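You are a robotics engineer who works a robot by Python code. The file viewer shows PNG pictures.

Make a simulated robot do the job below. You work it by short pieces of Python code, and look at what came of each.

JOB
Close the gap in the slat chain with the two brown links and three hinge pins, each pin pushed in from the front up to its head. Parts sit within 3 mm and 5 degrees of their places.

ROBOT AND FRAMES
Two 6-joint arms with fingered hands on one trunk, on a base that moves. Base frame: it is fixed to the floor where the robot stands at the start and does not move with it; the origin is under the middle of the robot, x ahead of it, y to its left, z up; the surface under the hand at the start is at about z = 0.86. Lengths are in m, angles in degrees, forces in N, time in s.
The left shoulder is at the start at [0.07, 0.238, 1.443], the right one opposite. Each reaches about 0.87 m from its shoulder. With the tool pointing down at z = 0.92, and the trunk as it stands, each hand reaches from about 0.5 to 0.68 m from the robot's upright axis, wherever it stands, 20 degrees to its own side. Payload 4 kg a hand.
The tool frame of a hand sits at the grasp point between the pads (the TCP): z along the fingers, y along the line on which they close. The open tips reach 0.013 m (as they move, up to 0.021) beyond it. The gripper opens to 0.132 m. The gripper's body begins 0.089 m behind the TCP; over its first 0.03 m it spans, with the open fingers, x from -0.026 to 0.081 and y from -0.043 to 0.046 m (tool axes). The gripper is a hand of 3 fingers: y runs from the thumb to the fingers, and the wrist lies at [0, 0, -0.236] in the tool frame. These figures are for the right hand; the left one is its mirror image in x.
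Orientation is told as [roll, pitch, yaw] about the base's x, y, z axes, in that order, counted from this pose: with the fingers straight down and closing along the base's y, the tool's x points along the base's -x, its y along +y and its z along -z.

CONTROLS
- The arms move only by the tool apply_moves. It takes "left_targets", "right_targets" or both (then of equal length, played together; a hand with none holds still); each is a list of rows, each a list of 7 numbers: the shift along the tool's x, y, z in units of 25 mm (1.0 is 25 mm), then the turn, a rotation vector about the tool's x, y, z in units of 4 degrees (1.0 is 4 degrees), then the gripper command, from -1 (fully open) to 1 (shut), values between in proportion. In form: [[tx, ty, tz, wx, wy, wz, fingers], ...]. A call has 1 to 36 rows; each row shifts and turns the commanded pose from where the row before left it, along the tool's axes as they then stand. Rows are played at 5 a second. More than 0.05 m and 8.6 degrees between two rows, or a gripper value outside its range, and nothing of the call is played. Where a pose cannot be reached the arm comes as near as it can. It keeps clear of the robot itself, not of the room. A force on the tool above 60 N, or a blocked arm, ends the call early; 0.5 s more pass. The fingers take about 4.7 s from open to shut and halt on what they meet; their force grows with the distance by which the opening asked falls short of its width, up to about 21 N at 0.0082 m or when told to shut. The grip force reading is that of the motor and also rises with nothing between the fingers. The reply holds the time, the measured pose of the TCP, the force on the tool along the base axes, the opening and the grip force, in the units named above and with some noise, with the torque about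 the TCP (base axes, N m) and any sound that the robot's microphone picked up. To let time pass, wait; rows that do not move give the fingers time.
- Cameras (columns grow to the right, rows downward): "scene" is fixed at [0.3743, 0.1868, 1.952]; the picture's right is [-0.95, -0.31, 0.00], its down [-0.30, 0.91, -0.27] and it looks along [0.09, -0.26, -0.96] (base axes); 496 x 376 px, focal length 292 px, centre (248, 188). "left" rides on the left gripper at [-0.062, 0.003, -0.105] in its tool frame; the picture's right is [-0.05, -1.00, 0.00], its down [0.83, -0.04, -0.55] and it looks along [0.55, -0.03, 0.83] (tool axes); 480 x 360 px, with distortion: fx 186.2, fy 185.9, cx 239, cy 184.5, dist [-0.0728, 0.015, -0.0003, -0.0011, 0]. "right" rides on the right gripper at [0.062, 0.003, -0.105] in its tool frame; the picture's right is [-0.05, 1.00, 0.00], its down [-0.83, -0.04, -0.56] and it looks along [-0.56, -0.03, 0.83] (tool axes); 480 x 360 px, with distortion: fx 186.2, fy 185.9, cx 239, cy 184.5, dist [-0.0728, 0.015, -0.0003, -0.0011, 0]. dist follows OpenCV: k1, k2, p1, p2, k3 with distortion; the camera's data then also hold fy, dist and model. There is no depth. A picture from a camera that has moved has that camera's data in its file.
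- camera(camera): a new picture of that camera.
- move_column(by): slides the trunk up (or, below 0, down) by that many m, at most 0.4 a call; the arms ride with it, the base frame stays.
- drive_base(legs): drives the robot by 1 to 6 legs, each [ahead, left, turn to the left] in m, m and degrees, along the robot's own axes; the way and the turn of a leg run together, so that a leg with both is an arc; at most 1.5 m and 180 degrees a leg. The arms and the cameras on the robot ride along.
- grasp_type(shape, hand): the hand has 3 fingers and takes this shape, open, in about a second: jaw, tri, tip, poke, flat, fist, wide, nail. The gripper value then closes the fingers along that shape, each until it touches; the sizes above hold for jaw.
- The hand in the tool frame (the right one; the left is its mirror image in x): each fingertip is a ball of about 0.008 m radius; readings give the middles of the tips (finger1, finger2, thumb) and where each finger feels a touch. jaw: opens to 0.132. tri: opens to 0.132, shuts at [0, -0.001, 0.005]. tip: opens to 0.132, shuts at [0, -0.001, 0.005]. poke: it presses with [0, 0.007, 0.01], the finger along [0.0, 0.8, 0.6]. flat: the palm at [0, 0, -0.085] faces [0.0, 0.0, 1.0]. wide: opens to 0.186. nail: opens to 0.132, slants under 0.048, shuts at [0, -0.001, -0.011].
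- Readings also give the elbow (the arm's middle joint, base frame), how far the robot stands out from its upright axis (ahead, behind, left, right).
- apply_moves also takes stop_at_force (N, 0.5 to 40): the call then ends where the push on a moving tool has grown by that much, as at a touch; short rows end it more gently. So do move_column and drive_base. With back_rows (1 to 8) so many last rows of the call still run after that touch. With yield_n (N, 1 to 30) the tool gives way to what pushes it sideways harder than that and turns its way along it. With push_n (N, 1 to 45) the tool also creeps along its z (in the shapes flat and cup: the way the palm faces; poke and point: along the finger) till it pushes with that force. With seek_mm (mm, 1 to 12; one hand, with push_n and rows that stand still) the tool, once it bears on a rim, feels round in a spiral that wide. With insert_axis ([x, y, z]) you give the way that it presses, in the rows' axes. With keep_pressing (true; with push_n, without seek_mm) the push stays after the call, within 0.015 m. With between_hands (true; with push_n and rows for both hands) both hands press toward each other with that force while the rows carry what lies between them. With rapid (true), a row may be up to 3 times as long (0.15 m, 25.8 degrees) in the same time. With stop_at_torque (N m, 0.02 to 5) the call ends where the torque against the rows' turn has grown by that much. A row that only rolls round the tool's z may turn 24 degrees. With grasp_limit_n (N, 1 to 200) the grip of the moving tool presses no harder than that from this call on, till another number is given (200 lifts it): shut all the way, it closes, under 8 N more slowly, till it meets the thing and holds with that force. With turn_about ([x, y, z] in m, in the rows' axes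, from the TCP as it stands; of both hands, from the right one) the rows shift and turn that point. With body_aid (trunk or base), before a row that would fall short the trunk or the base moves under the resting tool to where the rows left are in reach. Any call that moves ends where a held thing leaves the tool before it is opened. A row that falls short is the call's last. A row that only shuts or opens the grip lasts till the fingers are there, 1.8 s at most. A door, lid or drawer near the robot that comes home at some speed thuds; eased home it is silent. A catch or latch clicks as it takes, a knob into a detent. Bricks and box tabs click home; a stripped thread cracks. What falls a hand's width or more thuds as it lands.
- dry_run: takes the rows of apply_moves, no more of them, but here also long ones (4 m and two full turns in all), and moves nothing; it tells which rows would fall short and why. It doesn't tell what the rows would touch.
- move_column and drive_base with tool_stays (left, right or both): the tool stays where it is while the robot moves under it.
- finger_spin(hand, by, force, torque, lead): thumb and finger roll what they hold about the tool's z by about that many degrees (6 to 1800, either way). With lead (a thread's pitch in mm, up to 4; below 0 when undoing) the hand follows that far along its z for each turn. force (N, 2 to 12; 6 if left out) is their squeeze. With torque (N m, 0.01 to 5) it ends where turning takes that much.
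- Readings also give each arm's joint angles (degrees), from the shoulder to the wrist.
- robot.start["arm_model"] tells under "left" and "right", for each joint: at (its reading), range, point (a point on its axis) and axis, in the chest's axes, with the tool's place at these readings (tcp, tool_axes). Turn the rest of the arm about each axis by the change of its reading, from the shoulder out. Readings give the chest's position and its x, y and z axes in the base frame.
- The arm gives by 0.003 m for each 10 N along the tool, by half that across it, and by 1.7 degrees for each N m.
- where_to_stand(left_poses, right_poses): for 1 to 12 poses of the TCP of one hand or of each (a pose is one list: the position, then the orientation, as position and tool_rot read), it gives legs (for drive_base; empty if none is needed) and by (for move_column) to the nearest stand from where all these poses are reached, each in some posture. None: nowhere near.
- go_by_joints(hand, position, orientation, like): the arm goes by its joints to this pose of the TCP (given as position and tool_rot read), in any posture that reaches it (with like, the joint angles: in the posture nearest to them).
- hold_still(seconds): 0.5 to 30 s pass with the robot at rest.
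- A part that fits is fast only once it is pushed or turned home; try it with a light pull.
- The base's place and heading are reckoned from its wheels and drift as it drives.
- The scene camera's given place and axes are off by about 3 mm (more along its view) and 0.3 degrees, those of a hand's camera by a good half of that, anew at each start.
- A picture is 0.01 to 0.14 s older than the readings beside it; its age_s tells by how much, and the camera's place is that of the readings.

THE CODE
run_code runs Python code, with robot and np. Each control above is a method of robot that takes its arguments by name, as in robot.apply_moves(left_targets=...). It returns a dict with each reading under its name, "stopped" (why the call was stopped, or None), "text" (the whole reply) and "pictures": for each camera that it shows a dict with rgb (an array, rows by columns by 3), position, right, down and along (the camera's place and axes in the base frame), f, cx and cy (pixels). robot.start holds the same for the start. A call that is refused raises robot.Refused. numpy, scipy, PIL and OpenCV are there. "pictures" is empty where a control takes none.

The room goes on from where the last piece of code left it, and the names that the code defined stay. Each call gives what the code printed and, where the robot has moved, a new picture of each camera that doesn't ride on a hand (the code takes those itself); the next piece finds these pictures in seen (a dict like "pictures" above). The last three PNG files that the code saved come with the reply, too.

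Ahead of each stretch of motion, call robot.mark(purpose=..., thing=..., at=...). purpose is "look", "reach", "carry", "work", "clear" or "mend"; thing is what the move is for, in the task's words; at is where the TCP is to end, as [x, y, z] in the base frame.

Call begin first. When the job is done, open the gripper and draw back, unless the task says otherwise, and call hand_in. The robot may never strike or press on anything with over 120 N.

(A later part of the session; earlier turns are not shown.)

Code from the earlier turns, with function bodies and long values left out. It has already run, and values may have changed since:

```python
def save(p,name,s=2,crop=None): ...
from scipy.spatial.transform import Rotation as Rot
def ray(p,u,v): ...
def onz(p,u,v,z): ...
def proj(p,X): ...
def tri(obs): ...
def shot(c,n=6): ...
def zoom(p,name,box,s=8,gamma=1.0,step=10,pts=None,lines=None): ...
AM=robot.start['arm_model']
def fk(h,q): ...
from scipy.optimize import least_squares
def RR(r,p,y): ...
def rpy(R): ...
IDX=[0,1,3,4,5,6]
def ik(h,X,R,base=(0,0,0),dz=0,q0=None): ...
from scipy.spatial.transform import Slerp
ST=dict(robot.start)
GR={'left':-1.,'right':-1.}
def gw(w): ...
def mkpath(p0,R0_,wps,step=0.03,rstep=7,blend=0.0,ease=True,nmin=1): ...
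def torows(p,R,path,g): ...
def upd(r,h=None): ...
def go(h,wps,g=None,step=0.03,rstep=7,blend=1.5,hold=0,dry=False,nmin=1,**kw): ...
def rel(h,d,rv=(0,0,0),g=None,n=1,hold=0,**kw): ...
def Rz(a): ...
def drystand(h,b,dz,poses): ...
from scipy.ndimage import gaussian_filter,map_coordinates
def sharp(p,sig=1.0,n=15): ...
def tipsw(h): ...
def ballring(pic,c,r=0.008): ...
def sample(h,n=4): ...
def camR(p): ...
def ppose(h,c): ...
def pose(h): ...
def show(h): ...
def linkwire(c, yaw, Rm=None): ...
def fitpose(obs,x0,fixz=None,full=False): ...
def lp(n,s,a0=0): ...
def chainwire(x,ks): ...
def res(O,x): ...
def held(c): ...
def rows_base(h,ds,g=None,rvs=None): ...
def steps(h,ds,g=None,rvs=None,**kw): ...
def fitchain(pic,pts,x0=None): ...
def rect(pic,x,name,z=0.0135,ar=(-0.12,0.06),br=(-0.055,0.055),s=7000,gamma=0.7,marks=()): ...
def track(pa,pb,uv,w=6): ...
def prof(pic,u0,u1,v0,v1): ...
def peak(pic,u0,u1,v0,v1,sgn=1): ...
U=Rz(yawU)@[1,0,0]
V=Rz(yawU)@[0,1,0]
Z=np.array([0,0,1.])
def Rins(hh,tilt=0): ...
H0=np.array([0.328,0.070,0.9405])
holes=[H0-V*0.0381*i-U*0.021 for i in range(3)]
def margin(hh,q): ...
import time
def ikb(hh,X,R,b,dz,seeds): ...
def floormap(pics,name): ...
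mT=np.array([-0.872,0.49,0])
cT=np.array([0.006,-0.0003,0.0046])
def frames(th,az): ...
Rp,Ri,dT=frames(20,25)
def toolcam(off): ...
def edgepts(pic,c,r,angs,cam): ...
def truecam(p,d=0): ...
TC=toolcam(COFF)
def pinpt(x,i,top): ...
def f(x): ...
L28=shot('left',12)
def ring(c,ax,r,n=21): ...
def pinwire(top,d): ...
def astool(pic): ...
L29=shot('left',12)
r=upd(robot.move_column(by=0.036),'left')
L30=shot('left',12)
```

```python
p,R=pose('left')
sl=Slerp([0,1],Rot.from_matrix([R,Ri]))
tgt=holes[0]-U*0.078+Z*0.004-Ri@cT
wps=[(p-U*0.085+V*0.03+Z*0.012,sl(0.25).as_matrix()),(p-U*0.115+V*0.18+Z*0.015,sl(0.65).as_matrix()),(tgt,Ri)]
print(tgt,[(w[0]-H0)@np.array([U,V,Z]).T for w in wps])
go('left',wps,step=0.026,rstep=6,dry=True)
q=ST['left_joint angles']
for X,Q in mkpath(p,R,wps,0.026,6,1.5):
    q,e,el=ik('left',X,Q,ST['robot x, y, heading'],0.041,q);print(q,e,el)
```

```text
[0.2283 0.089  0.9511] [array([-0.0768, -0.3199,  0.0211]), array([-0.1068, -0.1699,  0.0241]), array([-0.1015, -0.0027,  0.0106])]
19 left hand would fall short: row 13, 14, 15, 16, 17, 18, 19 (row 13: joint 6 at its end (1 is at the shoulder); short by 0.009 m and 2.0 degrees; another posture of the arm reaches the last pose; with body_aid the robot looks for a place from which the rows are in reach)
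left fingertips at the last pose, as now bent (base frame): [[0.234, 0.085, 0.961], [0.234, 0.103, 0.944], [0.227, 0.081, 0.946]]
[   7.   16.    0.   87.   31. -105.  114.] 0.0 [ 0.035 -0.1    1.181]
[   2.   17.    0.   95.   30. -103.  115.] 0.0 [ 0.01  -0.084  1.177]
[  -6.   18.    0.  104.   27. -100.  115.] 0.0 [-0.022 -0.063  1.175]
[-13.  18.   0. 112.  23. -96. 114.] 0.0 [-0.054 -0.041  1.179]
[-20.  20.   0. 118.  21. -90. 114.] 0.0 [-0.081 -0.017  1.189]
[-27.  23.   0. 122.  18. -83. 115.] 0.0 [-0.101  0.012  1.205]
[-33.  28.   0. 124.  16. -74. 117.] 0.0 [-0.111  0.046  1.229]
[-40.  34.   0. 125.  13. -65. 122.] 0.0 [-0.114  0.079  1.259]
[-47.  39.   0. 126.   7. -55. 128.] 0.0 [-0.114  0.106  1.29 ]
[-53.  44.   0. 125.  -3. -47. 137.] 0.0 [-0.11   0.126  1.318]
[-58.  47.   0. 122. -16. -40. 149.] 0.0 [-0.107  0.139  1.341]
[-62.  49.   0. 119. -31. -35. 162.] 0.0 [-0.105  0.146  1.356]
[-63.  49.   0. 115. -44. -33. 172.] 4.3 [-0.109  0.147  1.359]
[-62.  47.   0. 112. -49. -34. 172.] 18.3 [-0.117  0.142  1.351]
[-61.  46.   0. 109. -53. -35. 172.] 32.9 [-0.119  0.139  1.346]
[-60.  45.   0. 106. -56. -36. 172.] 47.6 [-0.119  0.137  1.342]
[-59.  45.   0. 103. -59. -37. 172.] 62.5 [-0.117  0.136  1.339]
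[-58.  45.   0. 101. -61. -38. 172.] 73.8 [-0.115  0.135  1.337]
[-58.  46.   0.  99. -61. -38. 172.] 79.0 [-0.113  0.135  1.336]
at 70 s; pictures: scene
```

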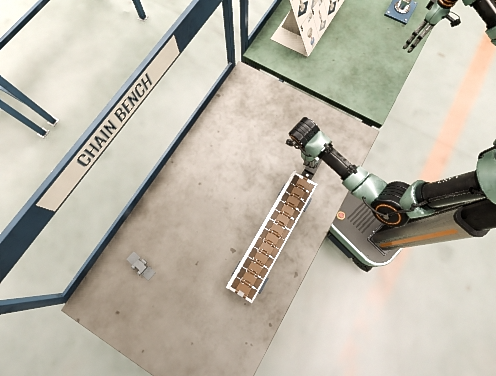

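```python
UVZ=np.array([U,V,Z]).T
def fkw(q):
    p_,R_,pts=fk('left',q);C=np.array(ST['chest axes']).T;c=np.array(ST['chest position']);return C@p_+c,C@R_,[C@x+c for x in pts]
q0=np.array(ST['left_joint angles']);print(fkw(q0)[0],pose('left')[0],ST['chest position'],ST['chest axes'])
qI,e,_=ik('left',tgt,Ri,ST['robot x, y, heading'],0.041,[-55,45,0,80,60,45,60]);print(qI,e)
def jpath(qa,qb):
    for t in np.linspace(0,1,13):
        q=qa+(qb-qa)*t;p_,R_,pts=fkw(q)
        print(q.round(0),'tcp',((p_-H0)@UVZ).round(3),'tip',((p_+R_@(cT+dT*0.048)-H0)@UVZ).round(3),'wrist',((pts[5]-H0)@UVZ).round(3))
jpath(q0,qI)
```

```text
[ 0.2585 -0.2722  0.9504] [ 0.2614 -0.2736  0.9496] [-0.2379, -0.3288, 1.484] [[0.8819, -0.4715, -0.0025], [0.4715, 0.8819, 0.0], [0.0022, -0.0011, 1.0]]
[-54.  43.   0.  76.  53.  43.  64.] 0.0
[   9.   17.    0.   84.   33. -105.  114.] tcp [ 0.005 -0.349  0.01 ] tip [-0.002 -0.351 -0.041] wrist [ 0.069 -0.3    0.232]
[  4.  19.   0.  83.  34. -93. 110.] tcp [ 0.007 -0.333 -0.028] tip [ 0.006 -0.336 -0.079] wrist [ 0.043 -0.277  0.199]
[ -2.  21.   0.  82.  36. -80. 106.] tcp [ 0.007 -0.312 -0.06 ] tip [ 0.013 -0.316 -0.11 ] wrist [ 0.015 -0.253  0.169]
[ -7.  23.   0.  82.  38. -68. 102.] tcp [ 0.005 -0.287 -0.085] tip [ 0.018 -0.291 -0.134] wrist [-0.016 -0.228  0.143]
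[-12.  25.   0.  81.  39. -56.  98.] tcp [ 0.002 -0.258 -0.103] tip [ 0.021 -0.262 -0.15 ] wrist [-0.048 -0.203  0.121]
[-17.  28.   0.  81.  41. -43.  93.] tcp [-0.003 -0.227 -0.114] tip [ 0.021 -0.229 -0.158] wrist [-0.082 -0.178  0.104]
[-23.  30.   0.  80.  43. -31.  89.] tcp [-0.011 -0.193 -0.117] tip [ 0.02  -0.194 -0.158] wrist [-0.116 -0.152  0.09 ]
[-28.  32.   0.  79.  44. -19.  85.] tcp [-0.02  -0.159 -0.113] tip [ 0.016 -0.158 -0.149] wrist [-0.151 -0.127  0.081]
[-33.  34.   0.  79.  46.  -6.  81.] tcp [-0.031 -0.124 -0.101] tip [ 0.009 -0.122 -0.132] wrist [-0.186 -0.101  0.076]
[-38.  36.   0.  78.  48.   6.  77.] tcp [-0.044 -0.091 -0.082] tip [-0.    -0.088 -0.107] wrist [-0.221 -0.076  0.075]
[-44.  39.   0.  77.  50.  18.  72.] tcp [-0.059 -0.059 -0.056] tip [-0.012 -0.056 -0.075] wrist [-0.254 -0.051  0.078]
[-49.  41.   0.  77.  51.  31.  68.] tcp [-0.076 -0.031 -0.024] tip [-0.027 -0.028 -0.037] wrist [-0.286 -0.027  0.085]
[-54.  43.   0.  76.  53.  43.  64.] tcp [-0.094 -0.006  0.014] tip [-0.044 -0.004  0.007] wrist [-0.317 -0.003  0.094]
at 70 s; pictures: none, as the robot has not moved
```

```python
def boxd(p,lo,hi):
    d=np.maximum(np.array(lo)-p,p-np.array(hi));return np.linalg.norm(np.maximum(d,0))+min(d.max(),0)
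def clear(p_,R_,L=0.048):
    o=[]
    for x in [cT+dT*L,cT+dT*L/2,cT]:
        y=(p_+R_@x-H0)@UVZ
        o.append(min(boxd(y,[-0.047,-0.278,-0.1],[0.051,0.2,0.007]),boxd(y,[-0.02,-0.48,-0.1],[0.02,-0.32,-0.056]),boxd(y,[-0.006,-0.45,-0.1],[0.006,-0.39,-0.025]) if PINSLEFT else 1,boxd(y,[-0.18,-1,-0.3],[1,1,-0.08])))
    return np.array(o)-[0,0,0.01]
PINSLEFT=True
def planj(qa,qb,n=24,L=0.048,clr=0.025):
    ts=np.linspace(0,1,n+1);Bm=np.array([np.sin(np.pi*k_*ts) for k_ in (1,2,3,4)]).T
    def Q(x):
        q=qa+np.outer(ts,qb-qa);q[:,IDX]+=Bm@x.reshape(4,6);return q
    def f(x):
        q=Q(x);PR=[fkw(a)[:2] for a in q];Pp=np.array([a[0] for a in PR])
        c=np.array([clear(*a,L) for a in PR]);need=np.minimum(clr,0.008+0.25*np.minimum(ts,1-ts))[:,None]
        return np.r_[(np.diff(Pp,axis=0)*100).ravel(),(np.diff(q[:,IDX],axis=0)*0.3).ravel(),(np.maximum(need-c,0)*800).ravel(),np.maximum(-61-q[:,0],0)*2,np.maximum(np.abs(q[:,5])-111,0)*2]
    s=least_squares(f,np.zeros(24),x_scale=5,max_nfev=25);return Q(s.x)
def fk(h_,q):
    m=FKM[h_];R=np.eye(3);t=np.zeros(3);pts=[]
    for i in range(7):
        p=m['p'][i];pts.append(R@p+t)
        if i==2: continue
        a=np.radians(q[i]-m['at'][i]);K=m['K'][i];Ri=np.eye(3)+np.sin(a)*K+(1-np.cos(a))*m['K2'][i]
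        t=t+R@(p-Ri@p);R=R@Ri
    return R@m['tcp']+t,R@m['ax'],pts
FKM={}
for hh in AM:
    m=AM[hh];Ks=[np.cross(np.eye(3),np.array(a)/max(np.linalg.norm(a),1e-9)) for a in m['axis']]
    FKM[hh]=dict(p=np.array(m['point']),at=m['at'],K=Ks,K2=[K@K for K in Ks],tcp=np.array(m['tcp']),ax=Rot.from_matrix(np.array(m['tool_axes']).T).as_matrix())
print(fkw(q0)[0])
t=time.time();QP=planj(q0,qI);print(time.time()-t)
for q in QP:
    p_,R_,pts=fkw(q);print(q[IDX].round(0),'tcp',((p_-H0)@UVZ).round(3),'tip',((p_+R_@(cT+dT*0.048)-H0)@UVZ).round(3),clear(p_,R_).min().round(3))
def jrows(QP,end,g=None,n=26):
    from scipy.interpolate import CubicSpline
    p,R=pose('left');cs=CubicSpline(np.linspace(0,1,len(QP)),QP)
    w=np.ones(n);w[0]=w[-1]=0.3;w[1]=w[-2]=0.7;ts=np.cumsum(w)/w.sum()
    a=fkw(QP[0]);b=fkw(QP[-1]);e0=p-a[0];e1=end[0]-b[0]
    r0=Rot.from_matrix(R@a[1].T).as_rotvec();r1=Rot.from_matrix(end[1]@b[1].T).as_rotvec();path=[]
    for t in ts:
        x=fkw(cs(t));path.append((x[0]+e0*(1-t)+e1*t,Rot.from_matrix(Rot.from_rotvec(r0*(1-t)+r1*t).as_matrix()@x[1]).as_matrix()))
    return torows(p,R,path,GR['left'] if g is None else g)
rows=jrows(QP,(tgt,Ri));A_=np.array(rows);print(np.linalg.norm(A_[:,:3],axis=1).max()*25,np.linalg.norm(A_[:,3:6],axis=1).max()*4)
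print(robot.dry_run(left_targets=rows)['text'])
```

```text
[ 0.2585 -0.2722  0.9504]
2.7288646697998047
[   9.   17.   84.   33. -105.  114.] tcp [ 0.005 -0.349  0.01 ] tip [-0.002 -0.351 -0.041] 0.015
[  10.   17.   82.   35. -100.  111.] tcp [ 0.033 -0.358  0.011] tip [ 0.03  -0.363 -0.04 ] 0.019
[ 11.  18.  81.  38. -94. 108.] tcp [ 0.055 -0.361  0.011] tip [ 0.057 -0.369 -0.039] 0.04
[  9.  20.  82.  39. -89. 106.] tcp [ 0.066 -0.356  0.01 ] tip [ 0.072 -0.365 -0.04 ] 0.04
[  6.  22.  85.  41. -85. 104.] tcp [ 0.065 -0.344  0.005] tip [ 0.074 -0.353 -0.044] 0.036
[  0.  24.  89.  42. -80. 103.] tcp [ 0.053 -0.33   0.   ] tip [ 0.066 -0.339 -0.048] 0.032
[ -6.  27.  95.  42. -75. 102.] tcp [ 0.036 -0.319 -0.003] tip [ 0.052 -0.328 -0.051] 0.029
[-12.  28. 100.  42. -68. 101.] tcp [ 0.022 -0.316 -0.003] tip [ 0.042 -0.326 -0.049] 0.023
[-17.  29. 103.  42. -60.  99.] tcp [ 0.019 -0.321  0.   ] tip [ 0.043 -0.331 -0.043] 0.027
[-19.  29. 103.  41. -51.  97.] tcp [ 0.032 -0.328  0.006] tip [ 0.062 -0.34  -0.034] 0.041
[-19.  27. 101.  41. -40.  94.] tcp [ 0.06  -0.332  0.011] tip [ 0.096 -0.344 -0.022] 0.046
[-17.  24.  95.  41. -28.  90.] tcp [ 0.096 -0.328  0.016] tip [ 0.138 -0.339 -0.012] 0.058
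[-14.  22.  88.  42. -16.  86.] tcp [ 0.128 -0.315  0.015] tip [ 0.174 -0.323 -0.005] 0.075
[-12.  19.  81.  42.  -5.  81.] tcp [ 0.146 -0.295  0.006] tip [ 0.195 -0.298 -0.009] 0.069
[-12.  18.  74.  42.   6.  78.] tcp [ 0.142 -0.267 -0.011] tip [ 0.192 -0.265 -0.022] 0.052
[-14.  18.  70.  42.  14.  75.] tcp [ 0.116 -0.23  -0.034] tip [ 0.165 -0.225 -0.043] 0.029
[-19.  20.  68.  42.  20.  73.] tcp [ 0.069 -0.187 -0.056] tip [ 0.119 -0.179 -0.065] 0.007
[-27.  23.  68.  42.  24.  71.] tcp [ 0.011 -0.141 -0.069] tip [ 0.06  -0.134 -0.08 ] -0.033
[-36.  27.  70.  42.  27.  71.] tcp [-0.048 -0.101 -0.071] tip [ 0.001 -0.096 -0.084] -0.019
[-44.  32.  73.  42.  29.  70.] tcp [-0.098 -0.072 -0.064] tip [-0.049 -0.069 -0.078] -0.001
[-51.  36.  76.  43.  31.  70.] tcp [-0.131 -0.054 -0.051] tip [-0.083 -0.052 -0.067] 0.012
[-56.  39.  78.  45.  33.  69.] tcp [-0.145 -0.042 -0.037] tip [-0.097 -0.042 -0.053] 0.026
[-57.  41.  79.  47.  36.  68.] tcp [-0.14  -0.032 -0.022] tip [-0.091 -0.033 -0.037] 0.041
[-56.  42.  78.  50.  39.  66.] tcp [-0.12  -0.02  -0.005] tip [-0.071 -0.02  -0.017] 0.024
[-54.  43.  76.  53.  43.  64.] tcp [-0.094 -0.006  0.014] tip [-0.044 -0.004  0.007] 0.0
75.46537377963246 10.162326100994573
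every row is in reach
left fingertips at the last pose, as now bent (base frame): [[0.234, 0.085, 0.961], [0.233, 0.103, 0.944], [0.227, 0.082, 0.946]]
at 70 s; pictures: scene
```

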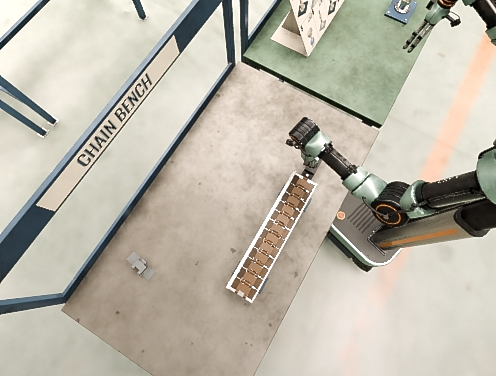

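```python
from scipy.interpolate import CubicSpline,PchipInterpolator
def planj(qa,qb,via,n=30,pw=lambda t:t,L=0.048,verbose=True):
    Pw=np.array([fkw(qa)[0]]+[H0+UVZ@np.array(v) for v in via]+[fkw(qb)[0]])
    s=np.r_[0,np.cumsum(np.linalg.norm(np.diff(Pw,axis=0),axis=1))];cs=CubicSpline(s/s[-1],Pw,bc_type='natural')
    Q=[];q=qa.copy()
    for i,t in enumerate(np.linspace(0,1,n+1)):
        q=q.copy();q[4:]=qa[4:]+(qb[4:]-qa[4:])*pw(t)
        def f(x):
            q[[0,1,3]]=x;return (fkw(q)[0]-cs(t))*1000
        so=least_squares(f,q[[0,1,3]]);f(so.x);Q.append(q);p_,R_,pts=fkw(q)
        if verbose and i%2==0: print(q[IDX].round(0),'tcp',((p_-H0)@UVZ).round(3),'tip',((p_+R_@(cT+dT*L)-H0)@UVZ).round(3),clear(p_,R_,L).min().round(3),'wrist z',pts[5][2].round(3))
    return np.array(Q)
QP=planj(q0,qI,[(-0.075,-0.315,0.02),(-0.108,-0.2,0.025),(-0.11,-0.09,0.022)],pw=lambda t:1-(1-t)**1.2)
rows=jrows(QP,(tgt,Ri),n=28);A_=np.array(rows);print(np.linalg.norm(A_[:,:3],axis=1).max()*25,np.linalg.norm(A_[:,3:6],axis=1).max()*4)
print(robot.dry_run(left_targets=rows)['text'])
```

```text
[   9.   17.   84.   33. -105.  114.] tcp [ 0.005 -0.349  0.01 ] tip [-0.002 -0.351 -0.041] 0.015 wrist z 1.173
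[ -6.  21. 102.  34. -93. 110.] tcp [-0.023 -0.342  0.013] tip [-0.017 -0.346 -0.037] 0.019 wrist z 1.184
[-18.  26. 112.  36. -82. 106.] tcp [-0.049 -0.332  0.017] tip [-0.035 -0.339 -0.032] 0.028 wrist z 1.185
[-27.  32. 118.  37. -70. 102.] tcp [-0.07  -0.319  0.019] tip [-0.052 -0.328 -0.027] 0.041 wrist z 1.184
[-36.  39. 120.  39. -59.  99.] tcp [-0.086 -0.3    0.022] tip [-0.064 -0.311 -0.023] 0.037 wrist z 1.182
[-43.  49. 121.  40. -48.  95.] tcp [-0.097 -0.277  0.023] tip [-0.073 -0.289 -0.02 ] 0.028 wrist z 1.181
[-49.  60. 120.  42. -37.  91.] tcp [-0.103 -0.249  0.024] tip [-0.079 -0.264 -0.018] 0.032 wrist z 1.182
[-57.  74. 118.  43. -27.  88.] tcp [-0.106 -0.221  0.025] tip [-0.084 -0.237 -0.018] 0.037 wrist z 1.185
[-70. 106. 115.  45. -16.  84.] tcp [-0.109 -0.192  0.025] tip [-0.098 -0.209 -0.022] 0.051 wrist z 1.197
[-71.  96. 109.  46.  -6.  81.] tcp [-0.106 -0.169  0.01 ] tip [-0.09  -0.19  -0.034] 0.043 wrist z 1.173
[-71.  87. 103.  48.   3.  77.] tcp [-0.106 -0.144  0.002] tip [-0.083 -0.166 -0.037] 0.036 wrist z 1.154
[-72.  81.  98.  49.  13.  74.] tcp [-0.106 -0.116  0.002] tip [-0.076 -0.138 -0.034] 0.029 wrist z 1.139
[-73.  76.  94.  50.  22.  71.] tcp [-0.105 -0.088  0.007] tip [-0.071 -0.109 -0.024] 0.024 wrist z 1.129
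[-73.  72.  90.  51.  30.  68.] tcp [-0.105 -0.059  0.017] tip [-0.066 -0.078 -0.01 ] 0.019 wrist z 1.122
[-86.  91.  83.  52.  37.  66.] tcp [-0.1   -0.032  0.017] tip [-0.071 -0.058 -0.016] 0.024 wrist z 1.146
[-93.  99.  76.  53.  43.  64.] tcp [-0.094 -0.006  0.014] tip [-0.07  -0.034 -0.022] 0.023 wrist z 1.152
19.144918289878632 22.016912484279885
left hand would fall short: row 15, 16, 17, 18, 19, 20, 21, 22, 23, 24, 25, 26, 27, 28 (row 15: joint 1 at its end (1 is at the shoulder); short by 0.009 m and 11.0 degrees; another posture of the arm reaches the last pose; with body_aid the robot looks for a place from which the rows are in reach)
left fingertips at the last pose, as now bent (base frame): [[0.234, 0.085, 0.961], [0.234, 0.103, 0.944], [0.227, 0.082, 0.946]]
at 70 s; pictures: scene
```

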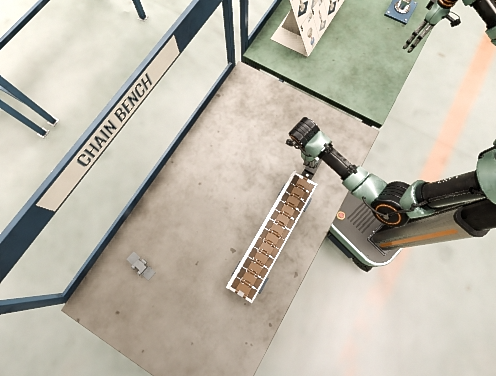

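```python
def planj(qa,qb,n=20,L=0.048,clr=0.028,x0=None,verbose=True):
    ts=np.linspace(0,1,n+1);Bm=np.array([np.sin(np.pi*k_*ts) for k_ in (1,2,3)]).T
    def Q(x):
        q=qa+np.outer(ts,qb-qa);q[:,IDX]+=Bm@x.reshape(3,6);return q
    ca=clear(*fkw(qa)[:2],L);cb=clear(*fkw(qb)[:2],L)
    need=np.minimum(clr,np.minimum(ca+0.12*ts[:,None],cb+0.12*(1-ts[:,None])))
    def f(x,wc):
        q=Q(x);PR=[fkw(a)[:2] for a in q];Pp=np.array([a[0] for a in PR]);Rr=np.array([a[1] for a in PR])
        c=np.array([clear(*a,L) for a in PR])
        return np.r_[(np.diff(Pp,axis=0)*150).ravel(),(np.diff(Rr,axis=0)*15).ravel(),(np.diff(q[:,IDX],axis=0)*0.2).ravel(),(np.maximum(need-c,0)*wc).ravel(),np.maximum(-61-q[:,0],0)*1,np.maximum(np.abs(q[:,5])-111,0)*2]
    x=np.zeros(18) if x0 is None else x0
    if x0 is None: x[0]=-32;x[2]=32
    for wc in (150,600): x=least_squares(f,x,x_scale=5,max_nfev=40,args=(wc,)).x
    QP=Q(x)
    if verbose:
      for q in QP:
        p_,R_,pts=fkw(q);print(q[IDX].round(0),'tcp',((p_-H0)@UVZ).round(3),'tip',((p_+R_@(cT+dT*L)-H0)@UVZ).round(3),clear(p_,R_,L).min().round(3))
    return QP
tgt=holes[0]-U*0.085+Z*0.005-Ri@cT
qI,e,_=ik('left',tgt,Ri,ST['robot x, y, heading'],0.041,[-55,45,0,80,60,45,60])
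QP=planj(q0,qI)
rows=jrows(QP,(tgt,Ri),n=26);A_=np.array(rows);print(np.linalg.norm(A_[:,:3],axis=1).max()*25,np.linalg.norm(A_[:,3:6],axis=1).max()*4)
print(robot.dry_run(left_targets=rows)['text'])
```

```text
[   9.   17.   84.   33. -105.  114.] tcp [ 0.005 -0.349  0.01 ] tip [-0.002 -0.351 -0.041] 0.015
[   3.   20.   91.   37. -103.  114.] tcp [-0.01  -0.338  0.015] tip [-0.014 -0.342 -0.036] 0.02
[  -3.   24.   97.   41. -100.  113.] tcp [-0.028 -0.329  0.02 ] tip [-0.029 -0.333 -0.031] 0.027
[ -9.  28. 103.  44. -95. 112.] tcp [-0.045 -0.318  0.023] tip [-0.044 -0.324 -0.027] 0.034
[-15.  32. 108.  47. -89. 111.] tcp [-0.061 -0.306  0.023] tip [-0.057 -0.312 -0.027] 0.028
[-21.  37. 111.  49. -81. 110.] tcp [-0.074 -0.292  0.02 ] tip [-0.067 -0.299 -0.03 ] 0.028
[-28.  42. 113.  51. -71. 109.] tcp [-0.084 -0.277  0.014] tip [-0.073 -0.285 -0.035] 0.027
[-35.  47. 114.  52. -59. 107.] tcp [-0.091 -0.262  0.007] tip [-0.076 -0.27  -0.041] 0.029
[-41.  52. 113.  52. -47. 105.] tcp [-0.096 -0.245 -0.   ] tip [-0.077 -0.255 -0.046] 0.03
[-47.  55. 112.  52. -35. 103.] tcp [-0.099 -0.229 -0.006] tip [-0.076 -0.24  -0.05 ] 0.029
[-51.  57. 109.  52. -23. 100.] tcp [-0.102 -0.212 -0.011] tip [-0.075 -0.223 -0.052] 0.028
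[-55.  57. 107.  51. -13.  96.] tcp [-0.105 -0.193 -0.014] tip [-0.074 -0.206 -0.053] 0.027
[-58.  57. 104.  51.  -4.  92.] tcp [-0.109 -0.174 -0.016] tip [-0.075 -0.186 -0.051] 0.028
[-60.  55. 101.  51.   4.  88.] tcp [-0.114 -0.153 -0.017] tip [-0.076 -0.165 -0.05 ] 0.029
[-61.  53.  97.  51.  11.  84.] tcp [-0.118 -0.132 -0.018] tip [-0.078 -0.142 -0.047] 0.031
[-61.  50.  94.  51.  17.  80.] tcp [-0.121 -0.11  -0.018] tip [-0.078 -0.118 -0.044] 0.031
[-61.  48.  91.  52.  23.  76.] tcp [-0.123 -0.089 -0.017] tip [-0.077 -0.095 -0.039] 0.03
[-60.  46.  87.  52.  28.  72.] tcp [-0.121 -0.068 -0.013] tip [-0.074 -0.071 -0.032] 0.027
[-58.  44.  83.  52.  33.  69.] tcp [-0.118 -0.047 -0.008] tip [-0.069 -0.048 -0.023] 0.022
[-57.  43.  80.  53.  39.  67.] tcp [-0.112 -0.026  0.001] tip [-0.063 -0.025 -0.01 ] 0.016
[-55.  42.  76.  53.  44.  64.] tcp [-0.108 -0.005  0.012] tip [-0.057 -0.003  0.005] 0.01
19.7487418806278 5.206171772529917
every row is in reach
left fingertips at the last pose, as now bent (base frame): [[0.227, 0.086, 0.962], [0.227, 0.105, 0.945], [0.22, 0.083, 0.947]]
at 70 s; pictures: scene
```

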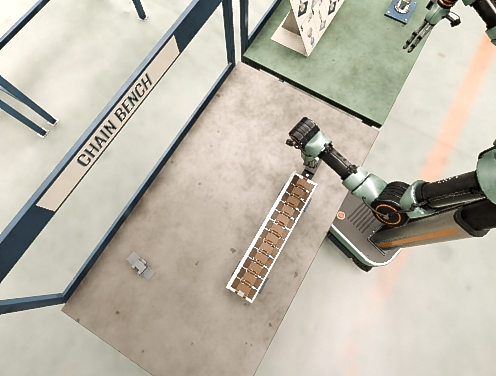

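```python
r=upd(robot.apply_moves(left_targets=rows),'left');show('left');print(tgt,rpy(Ri),r['left_fingertips'])
L31=shot('left',12);save(L31,'l.png',2.5)
zoom(sharp(L31),'b.png',(170,70,330,205),8,0.6,5)
```

```text
t 75.6 left pos [0.2194, 0.0924, 0.9515] rot [53.2, -55.1, -70.5] F [-0.1, -0.6, -0.1] M [-0.01, 0.01, -0.02] w 0.0 gf 7.2 q [-55.2, 42.0, 0.0, 75.3, 52.7, 44.7, 65.0]
  stopped: None {'left_touch': [None, [0.0092, 0.0039, 0.0062], [0.0051, -0.0041, 0.0051]], "left joints allow a turn about the tool's z of": [230.0, -100.0]}
   campose left [0.2195 0.0921 0.9513] [ 53.01 -55.1  -70.31]
[0.2214 0.0905 0.9521] [ 53.3885 -55.0062 -70.973 ] [[-0.0126, 0.0046, 0.0031], [0.012, 0.0097, 0.0062], [0.0004, -0.0082, 0.0045]]
at 76 s; pictures: scene, l.png, b.png
```

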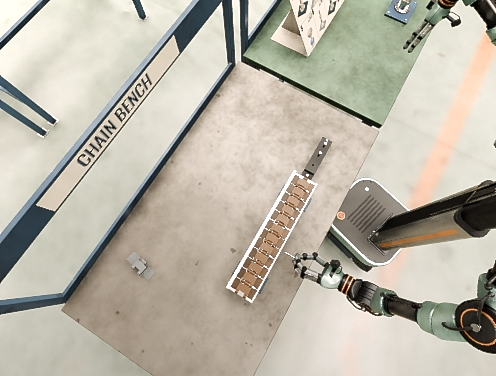

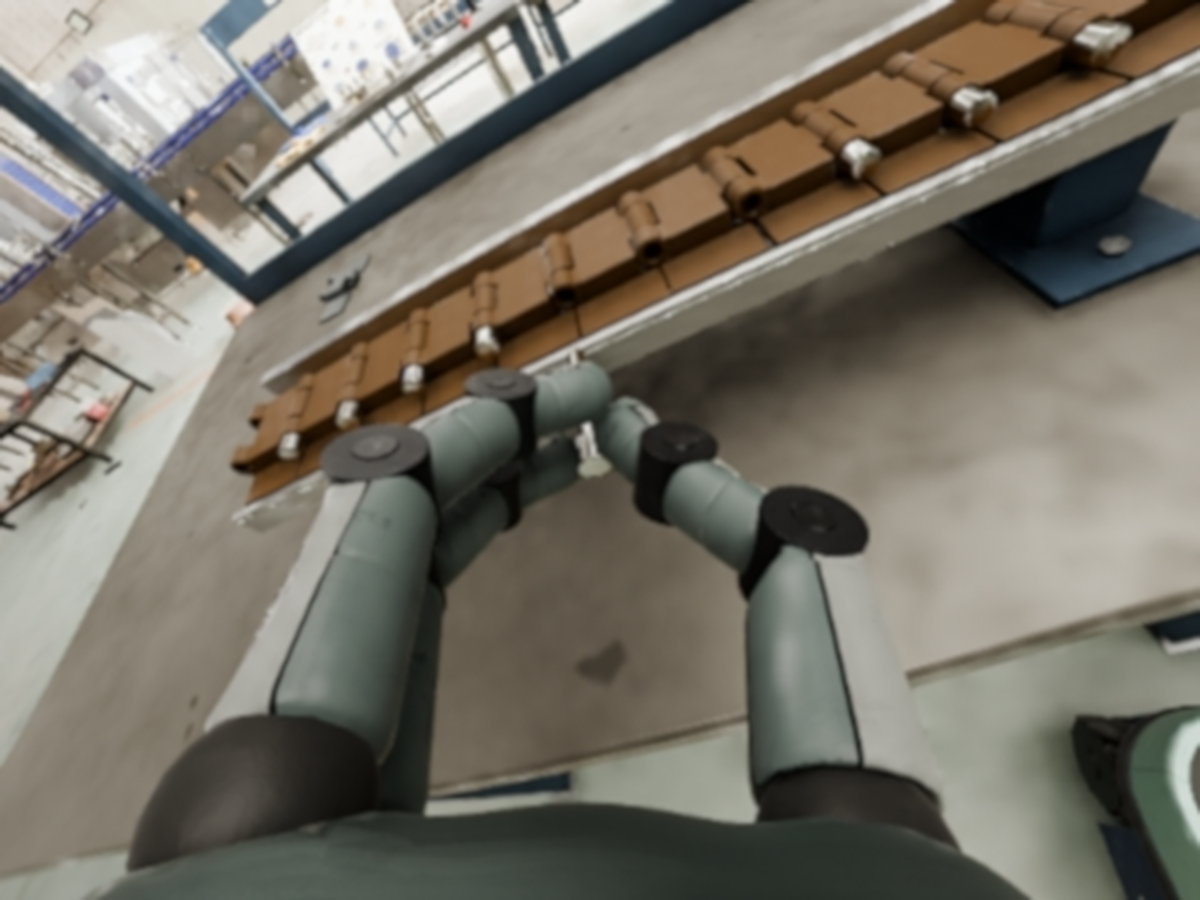

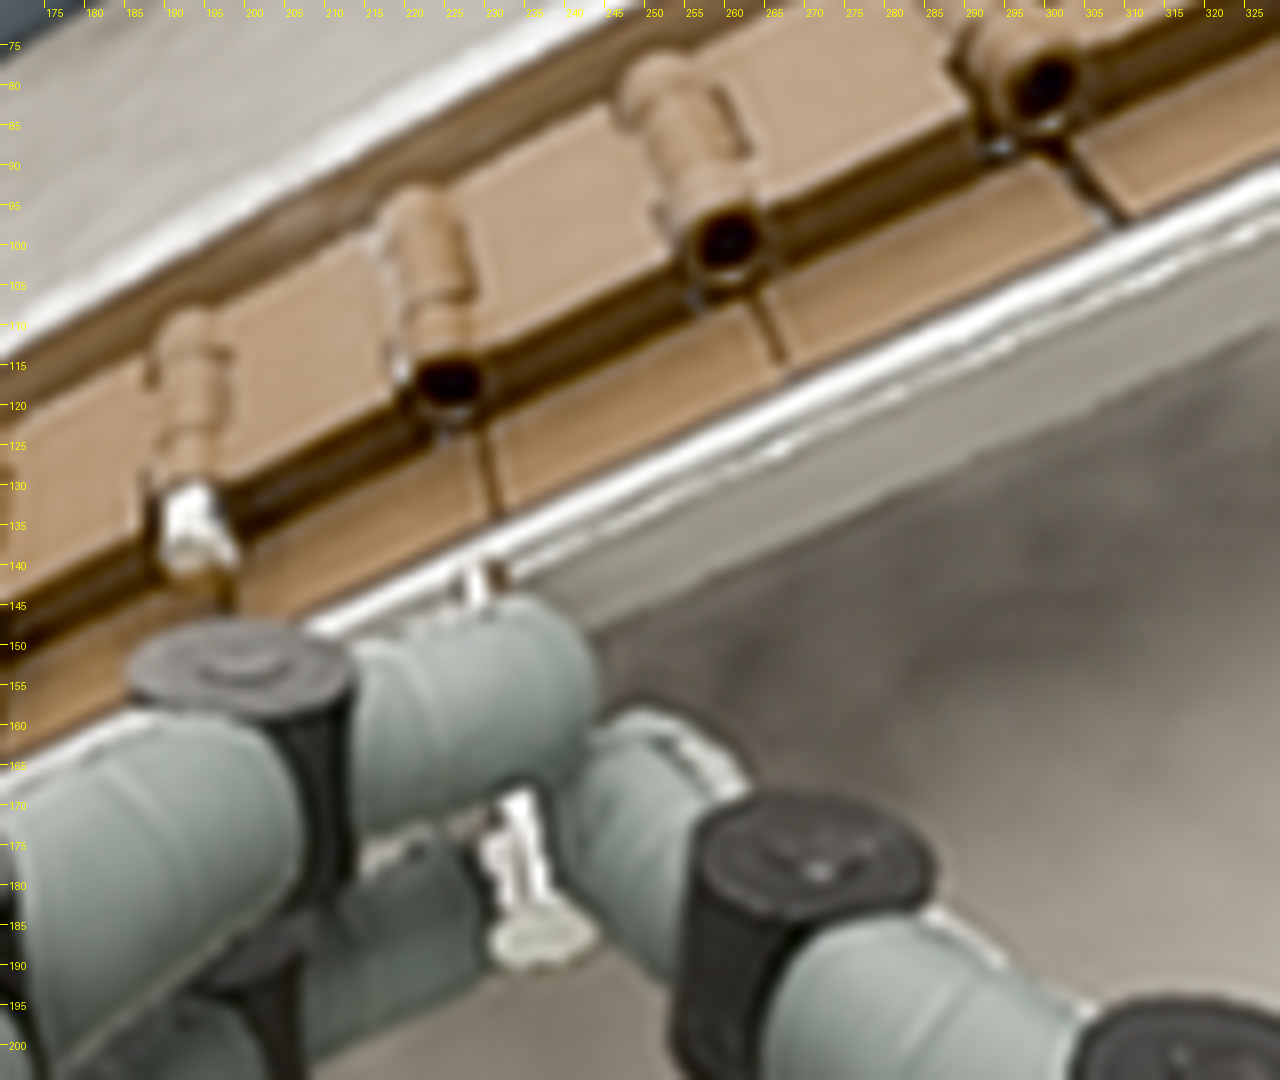

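```python
zoom(sharp(L31),'a.png',(205,105,255,155),22,0.8,5)
zoom(sharp(L31),'b.png',(240,0,480,125),6,0.6,10)
def blob(pic,uv,r=4.0):
    g=np.asarray(pic['rgb'],float)[:,:,0];uv=np.array(uv,float)
    for it in range(6):
        dx,dy=np.meshgrid(np.arange(-r,r+.01,0.25),np.arange(-r,r+.01,0.25));m=dx**2+dy**2<r*r
        v=map_coordinates(g,[uv[1]+dy[m],uv[0]+dx[m]],order=1);w=(v<np.percentile(v,55))*1.0
        uv+=[(w*dx[m]).sum()/w.sum(),(w*dy[m]).sum()/w.sum()]
    return uv
print([blob(sharp(L31),q) for q in [(225.5,117.3),(260.3,99.7),(299.7,80.3)]])
```

```text
[array([225.8326, 117.6182]), array([260.6589,  99.7487]), array([300.2166,  80.5741])]
at 76 s; pictures: a.png, b.png
```

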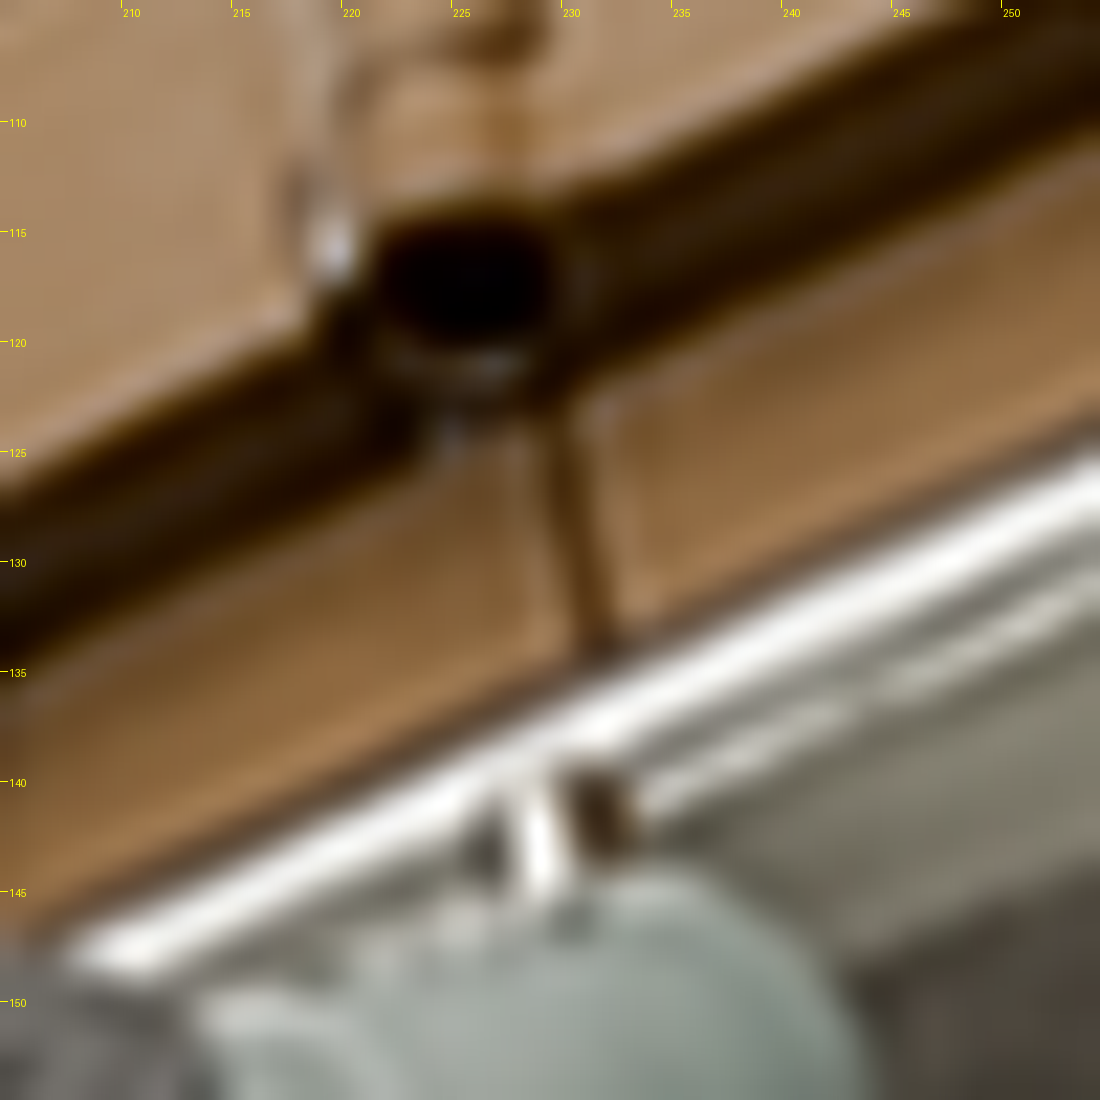

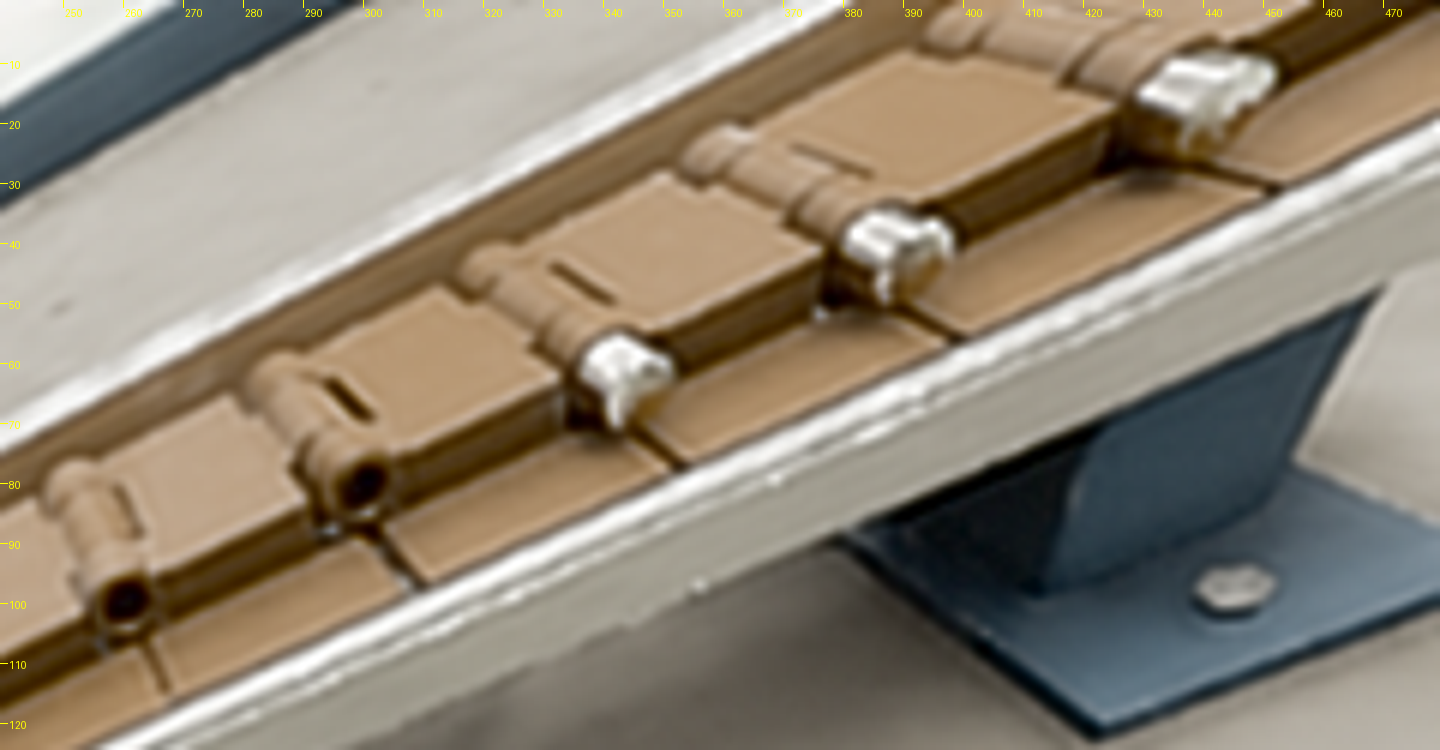

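```python
T31=truecam(L31)
xc=fitchain(T31,[('gap',1,0.016,(232,134.5)),('gap',1,-1.958,(267.6,115.5)),('gap',1,-3.974,(309.7,97.3)),('gap',1,-6,(353.5,77)),('gap',1,-8,(399.5,56)),('gap',1,-10,(452,30.8)),('body-',1,-5,(332.5,61.5)),('body-',1,-7,(377,41)),('body-',1,-9,(425.5,17)),('body-',1,-2.95,(290.5,82.5)),('body-',-1,-5,(312,47)),('body-',-1,-7,(350,27.5)),('body-',-1,-2.95,(277.5,64.5))])
zoom(sharp(T31),'b.png',(150,20,400,160),6,0.6,10,lines=chainwire(xc,[0,-2,-4]))
```

```text
fit [ 0.3259  0.0722  0.9298 77.9339] 0.5
at 76 s; pictures: b.png
```

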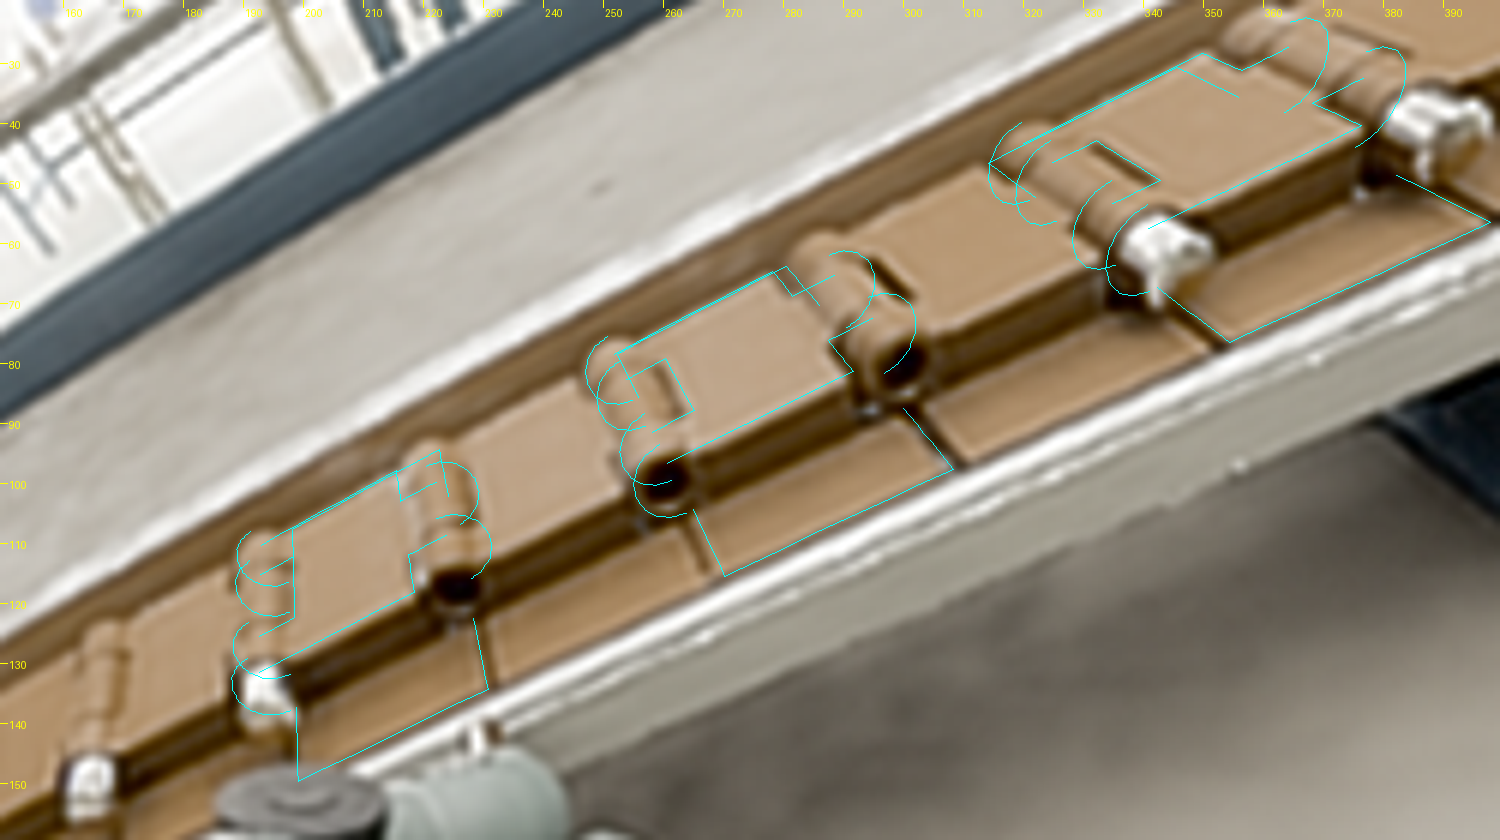

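```python
def onplane(pic,uv,x,b):
    o,d=ray(pic,*uv);o=(o-x[:3])@Rz(x[3]);d=d@Rz(x[3]);return o+d*(b-o[1])/d[1]
for q in [(225.6,117.4),(260.5,99.7),(300,80.4)]: print('hole',onplane(T31,q,xc,0.0215)*1000)
def pintool(uvtop,uvtip,L=0.052,ref=None):
    o,d=ray(TC,*uvtop);ref=cT-0.005*dT-0.0004*mT if ref is None else ref;top=o+d*((ref-o)@d)
    o,d=ray(TC,*uvtip);b=(top-o)@d;tip=o+d*(b+np.sqrt(b*b-(top-o)@(top-o)+L*L));return top,tip
def pinchain(pic,x,uvtop,uvtip,L=0.052):
    p,R=ppose('left',pic);o=[((p+R@v-x[:3])@Rz(x[3]))*1000 for v in pintool(uvtop,uvtip,L)];print('top',o[0],'tip',o[1]);return o
for L in (0.051,0.052,0.053,0.054):
    top,tip=pintool((236.5,186),(229.6,137.5),L);print(L,(tip-top)/L@ppose('left',L30)[1].T)
pinchain(L31,xc,(237,186.2),(229,138));_=pinchain(L31,xc,(237,186.2),(229.2,140))
print('lip',[(onz(T31,*q,xc[2]+zz)-xc[:3])@Rz(xc[3])*1000 for q in [(245,129.7),(245,132.3)] for zz in (0.003,0.004)], onplane(T31,(245,135.5),xc,0.046)*1000,onplane(T31,(245,147.5),xc,0.046)*1000)
```

```text
hole [ 0.8106 21.5    10.9452]
hole [-36.8968  21.5     11.0798]
hole [-76.0931  21.5     11.0053]
0.051 [ 0.0307 -0.0331 -0.999 ]
0.052 [ 0.0151 -0.0343 -0.9993]
0.053 [ 0.0003 -0.0354 -0.9994]
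0.054 [-0.0139 -0.0364 -0.9992]
top [  0.9181 111.2581  14.5901] tip [ 0.1181 59.2643 14.6021]
top [  0.9181 111.2581  14.5901] tip [ 0.931  59.2945 12.6443]
lip [array([-13.0565,  42.7291,   3.    ]), array([-13.2305,  44.0848,   4.    ]), array([-12.3759,  46.3087,   3.    ]), array([-12.5563,  47.6309,   4.    ])] [-10.8878  46.      -0.5836] [ -5.0339  46.     -14.1545]
at 76 s; pictures: none, as the robot has not moved
```

```python
xC=xc;RC=Rz(xC[3])
robot.mark(purpose='work',thing='first hinge pin',at=[0.298,0.075,0.948])
d=RC@[0.0003,-0.032,-0.0022]
r=steps('left',[d*w for w in (0.1,0.22,0.3,0.24,0.14,0)]);show('left')
L32=shot('left',12);T32=truecam(L32)
zoom(sharp(L32),'a.png',(205,110,260,160),20,0.7,5)
zoom(sharp(T32),'b.png',(170,40,420,200),6,0.6,10,lines=chainwire(xc,[0,-2,-4]))
```

```text
t 77.5 left pos [0.2499, 0.0836, 0.9507] rot [53.2, -55.1, -70.4] F [-0.5, 0.6, 0.2] M [-0.02, 0.02, 0.0] w 0.0 gf 7.5 q [-51.7, 43.0, 0.0, 75.2, 53.7, 41.2, 64.4]
  stopped: None {'left_touch': [None, [0.0084, 0.0026, 0.0055], [0.005, -0.0035, 0.005]], "left joints allow a turn about the tool's z of": [230.0, -100.0]}
   campose left [0.252  0.0851 0.9523] [ 53.25 -55.04 -70.34]
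at 78 s; pictures: scene, a.png, b.png
```

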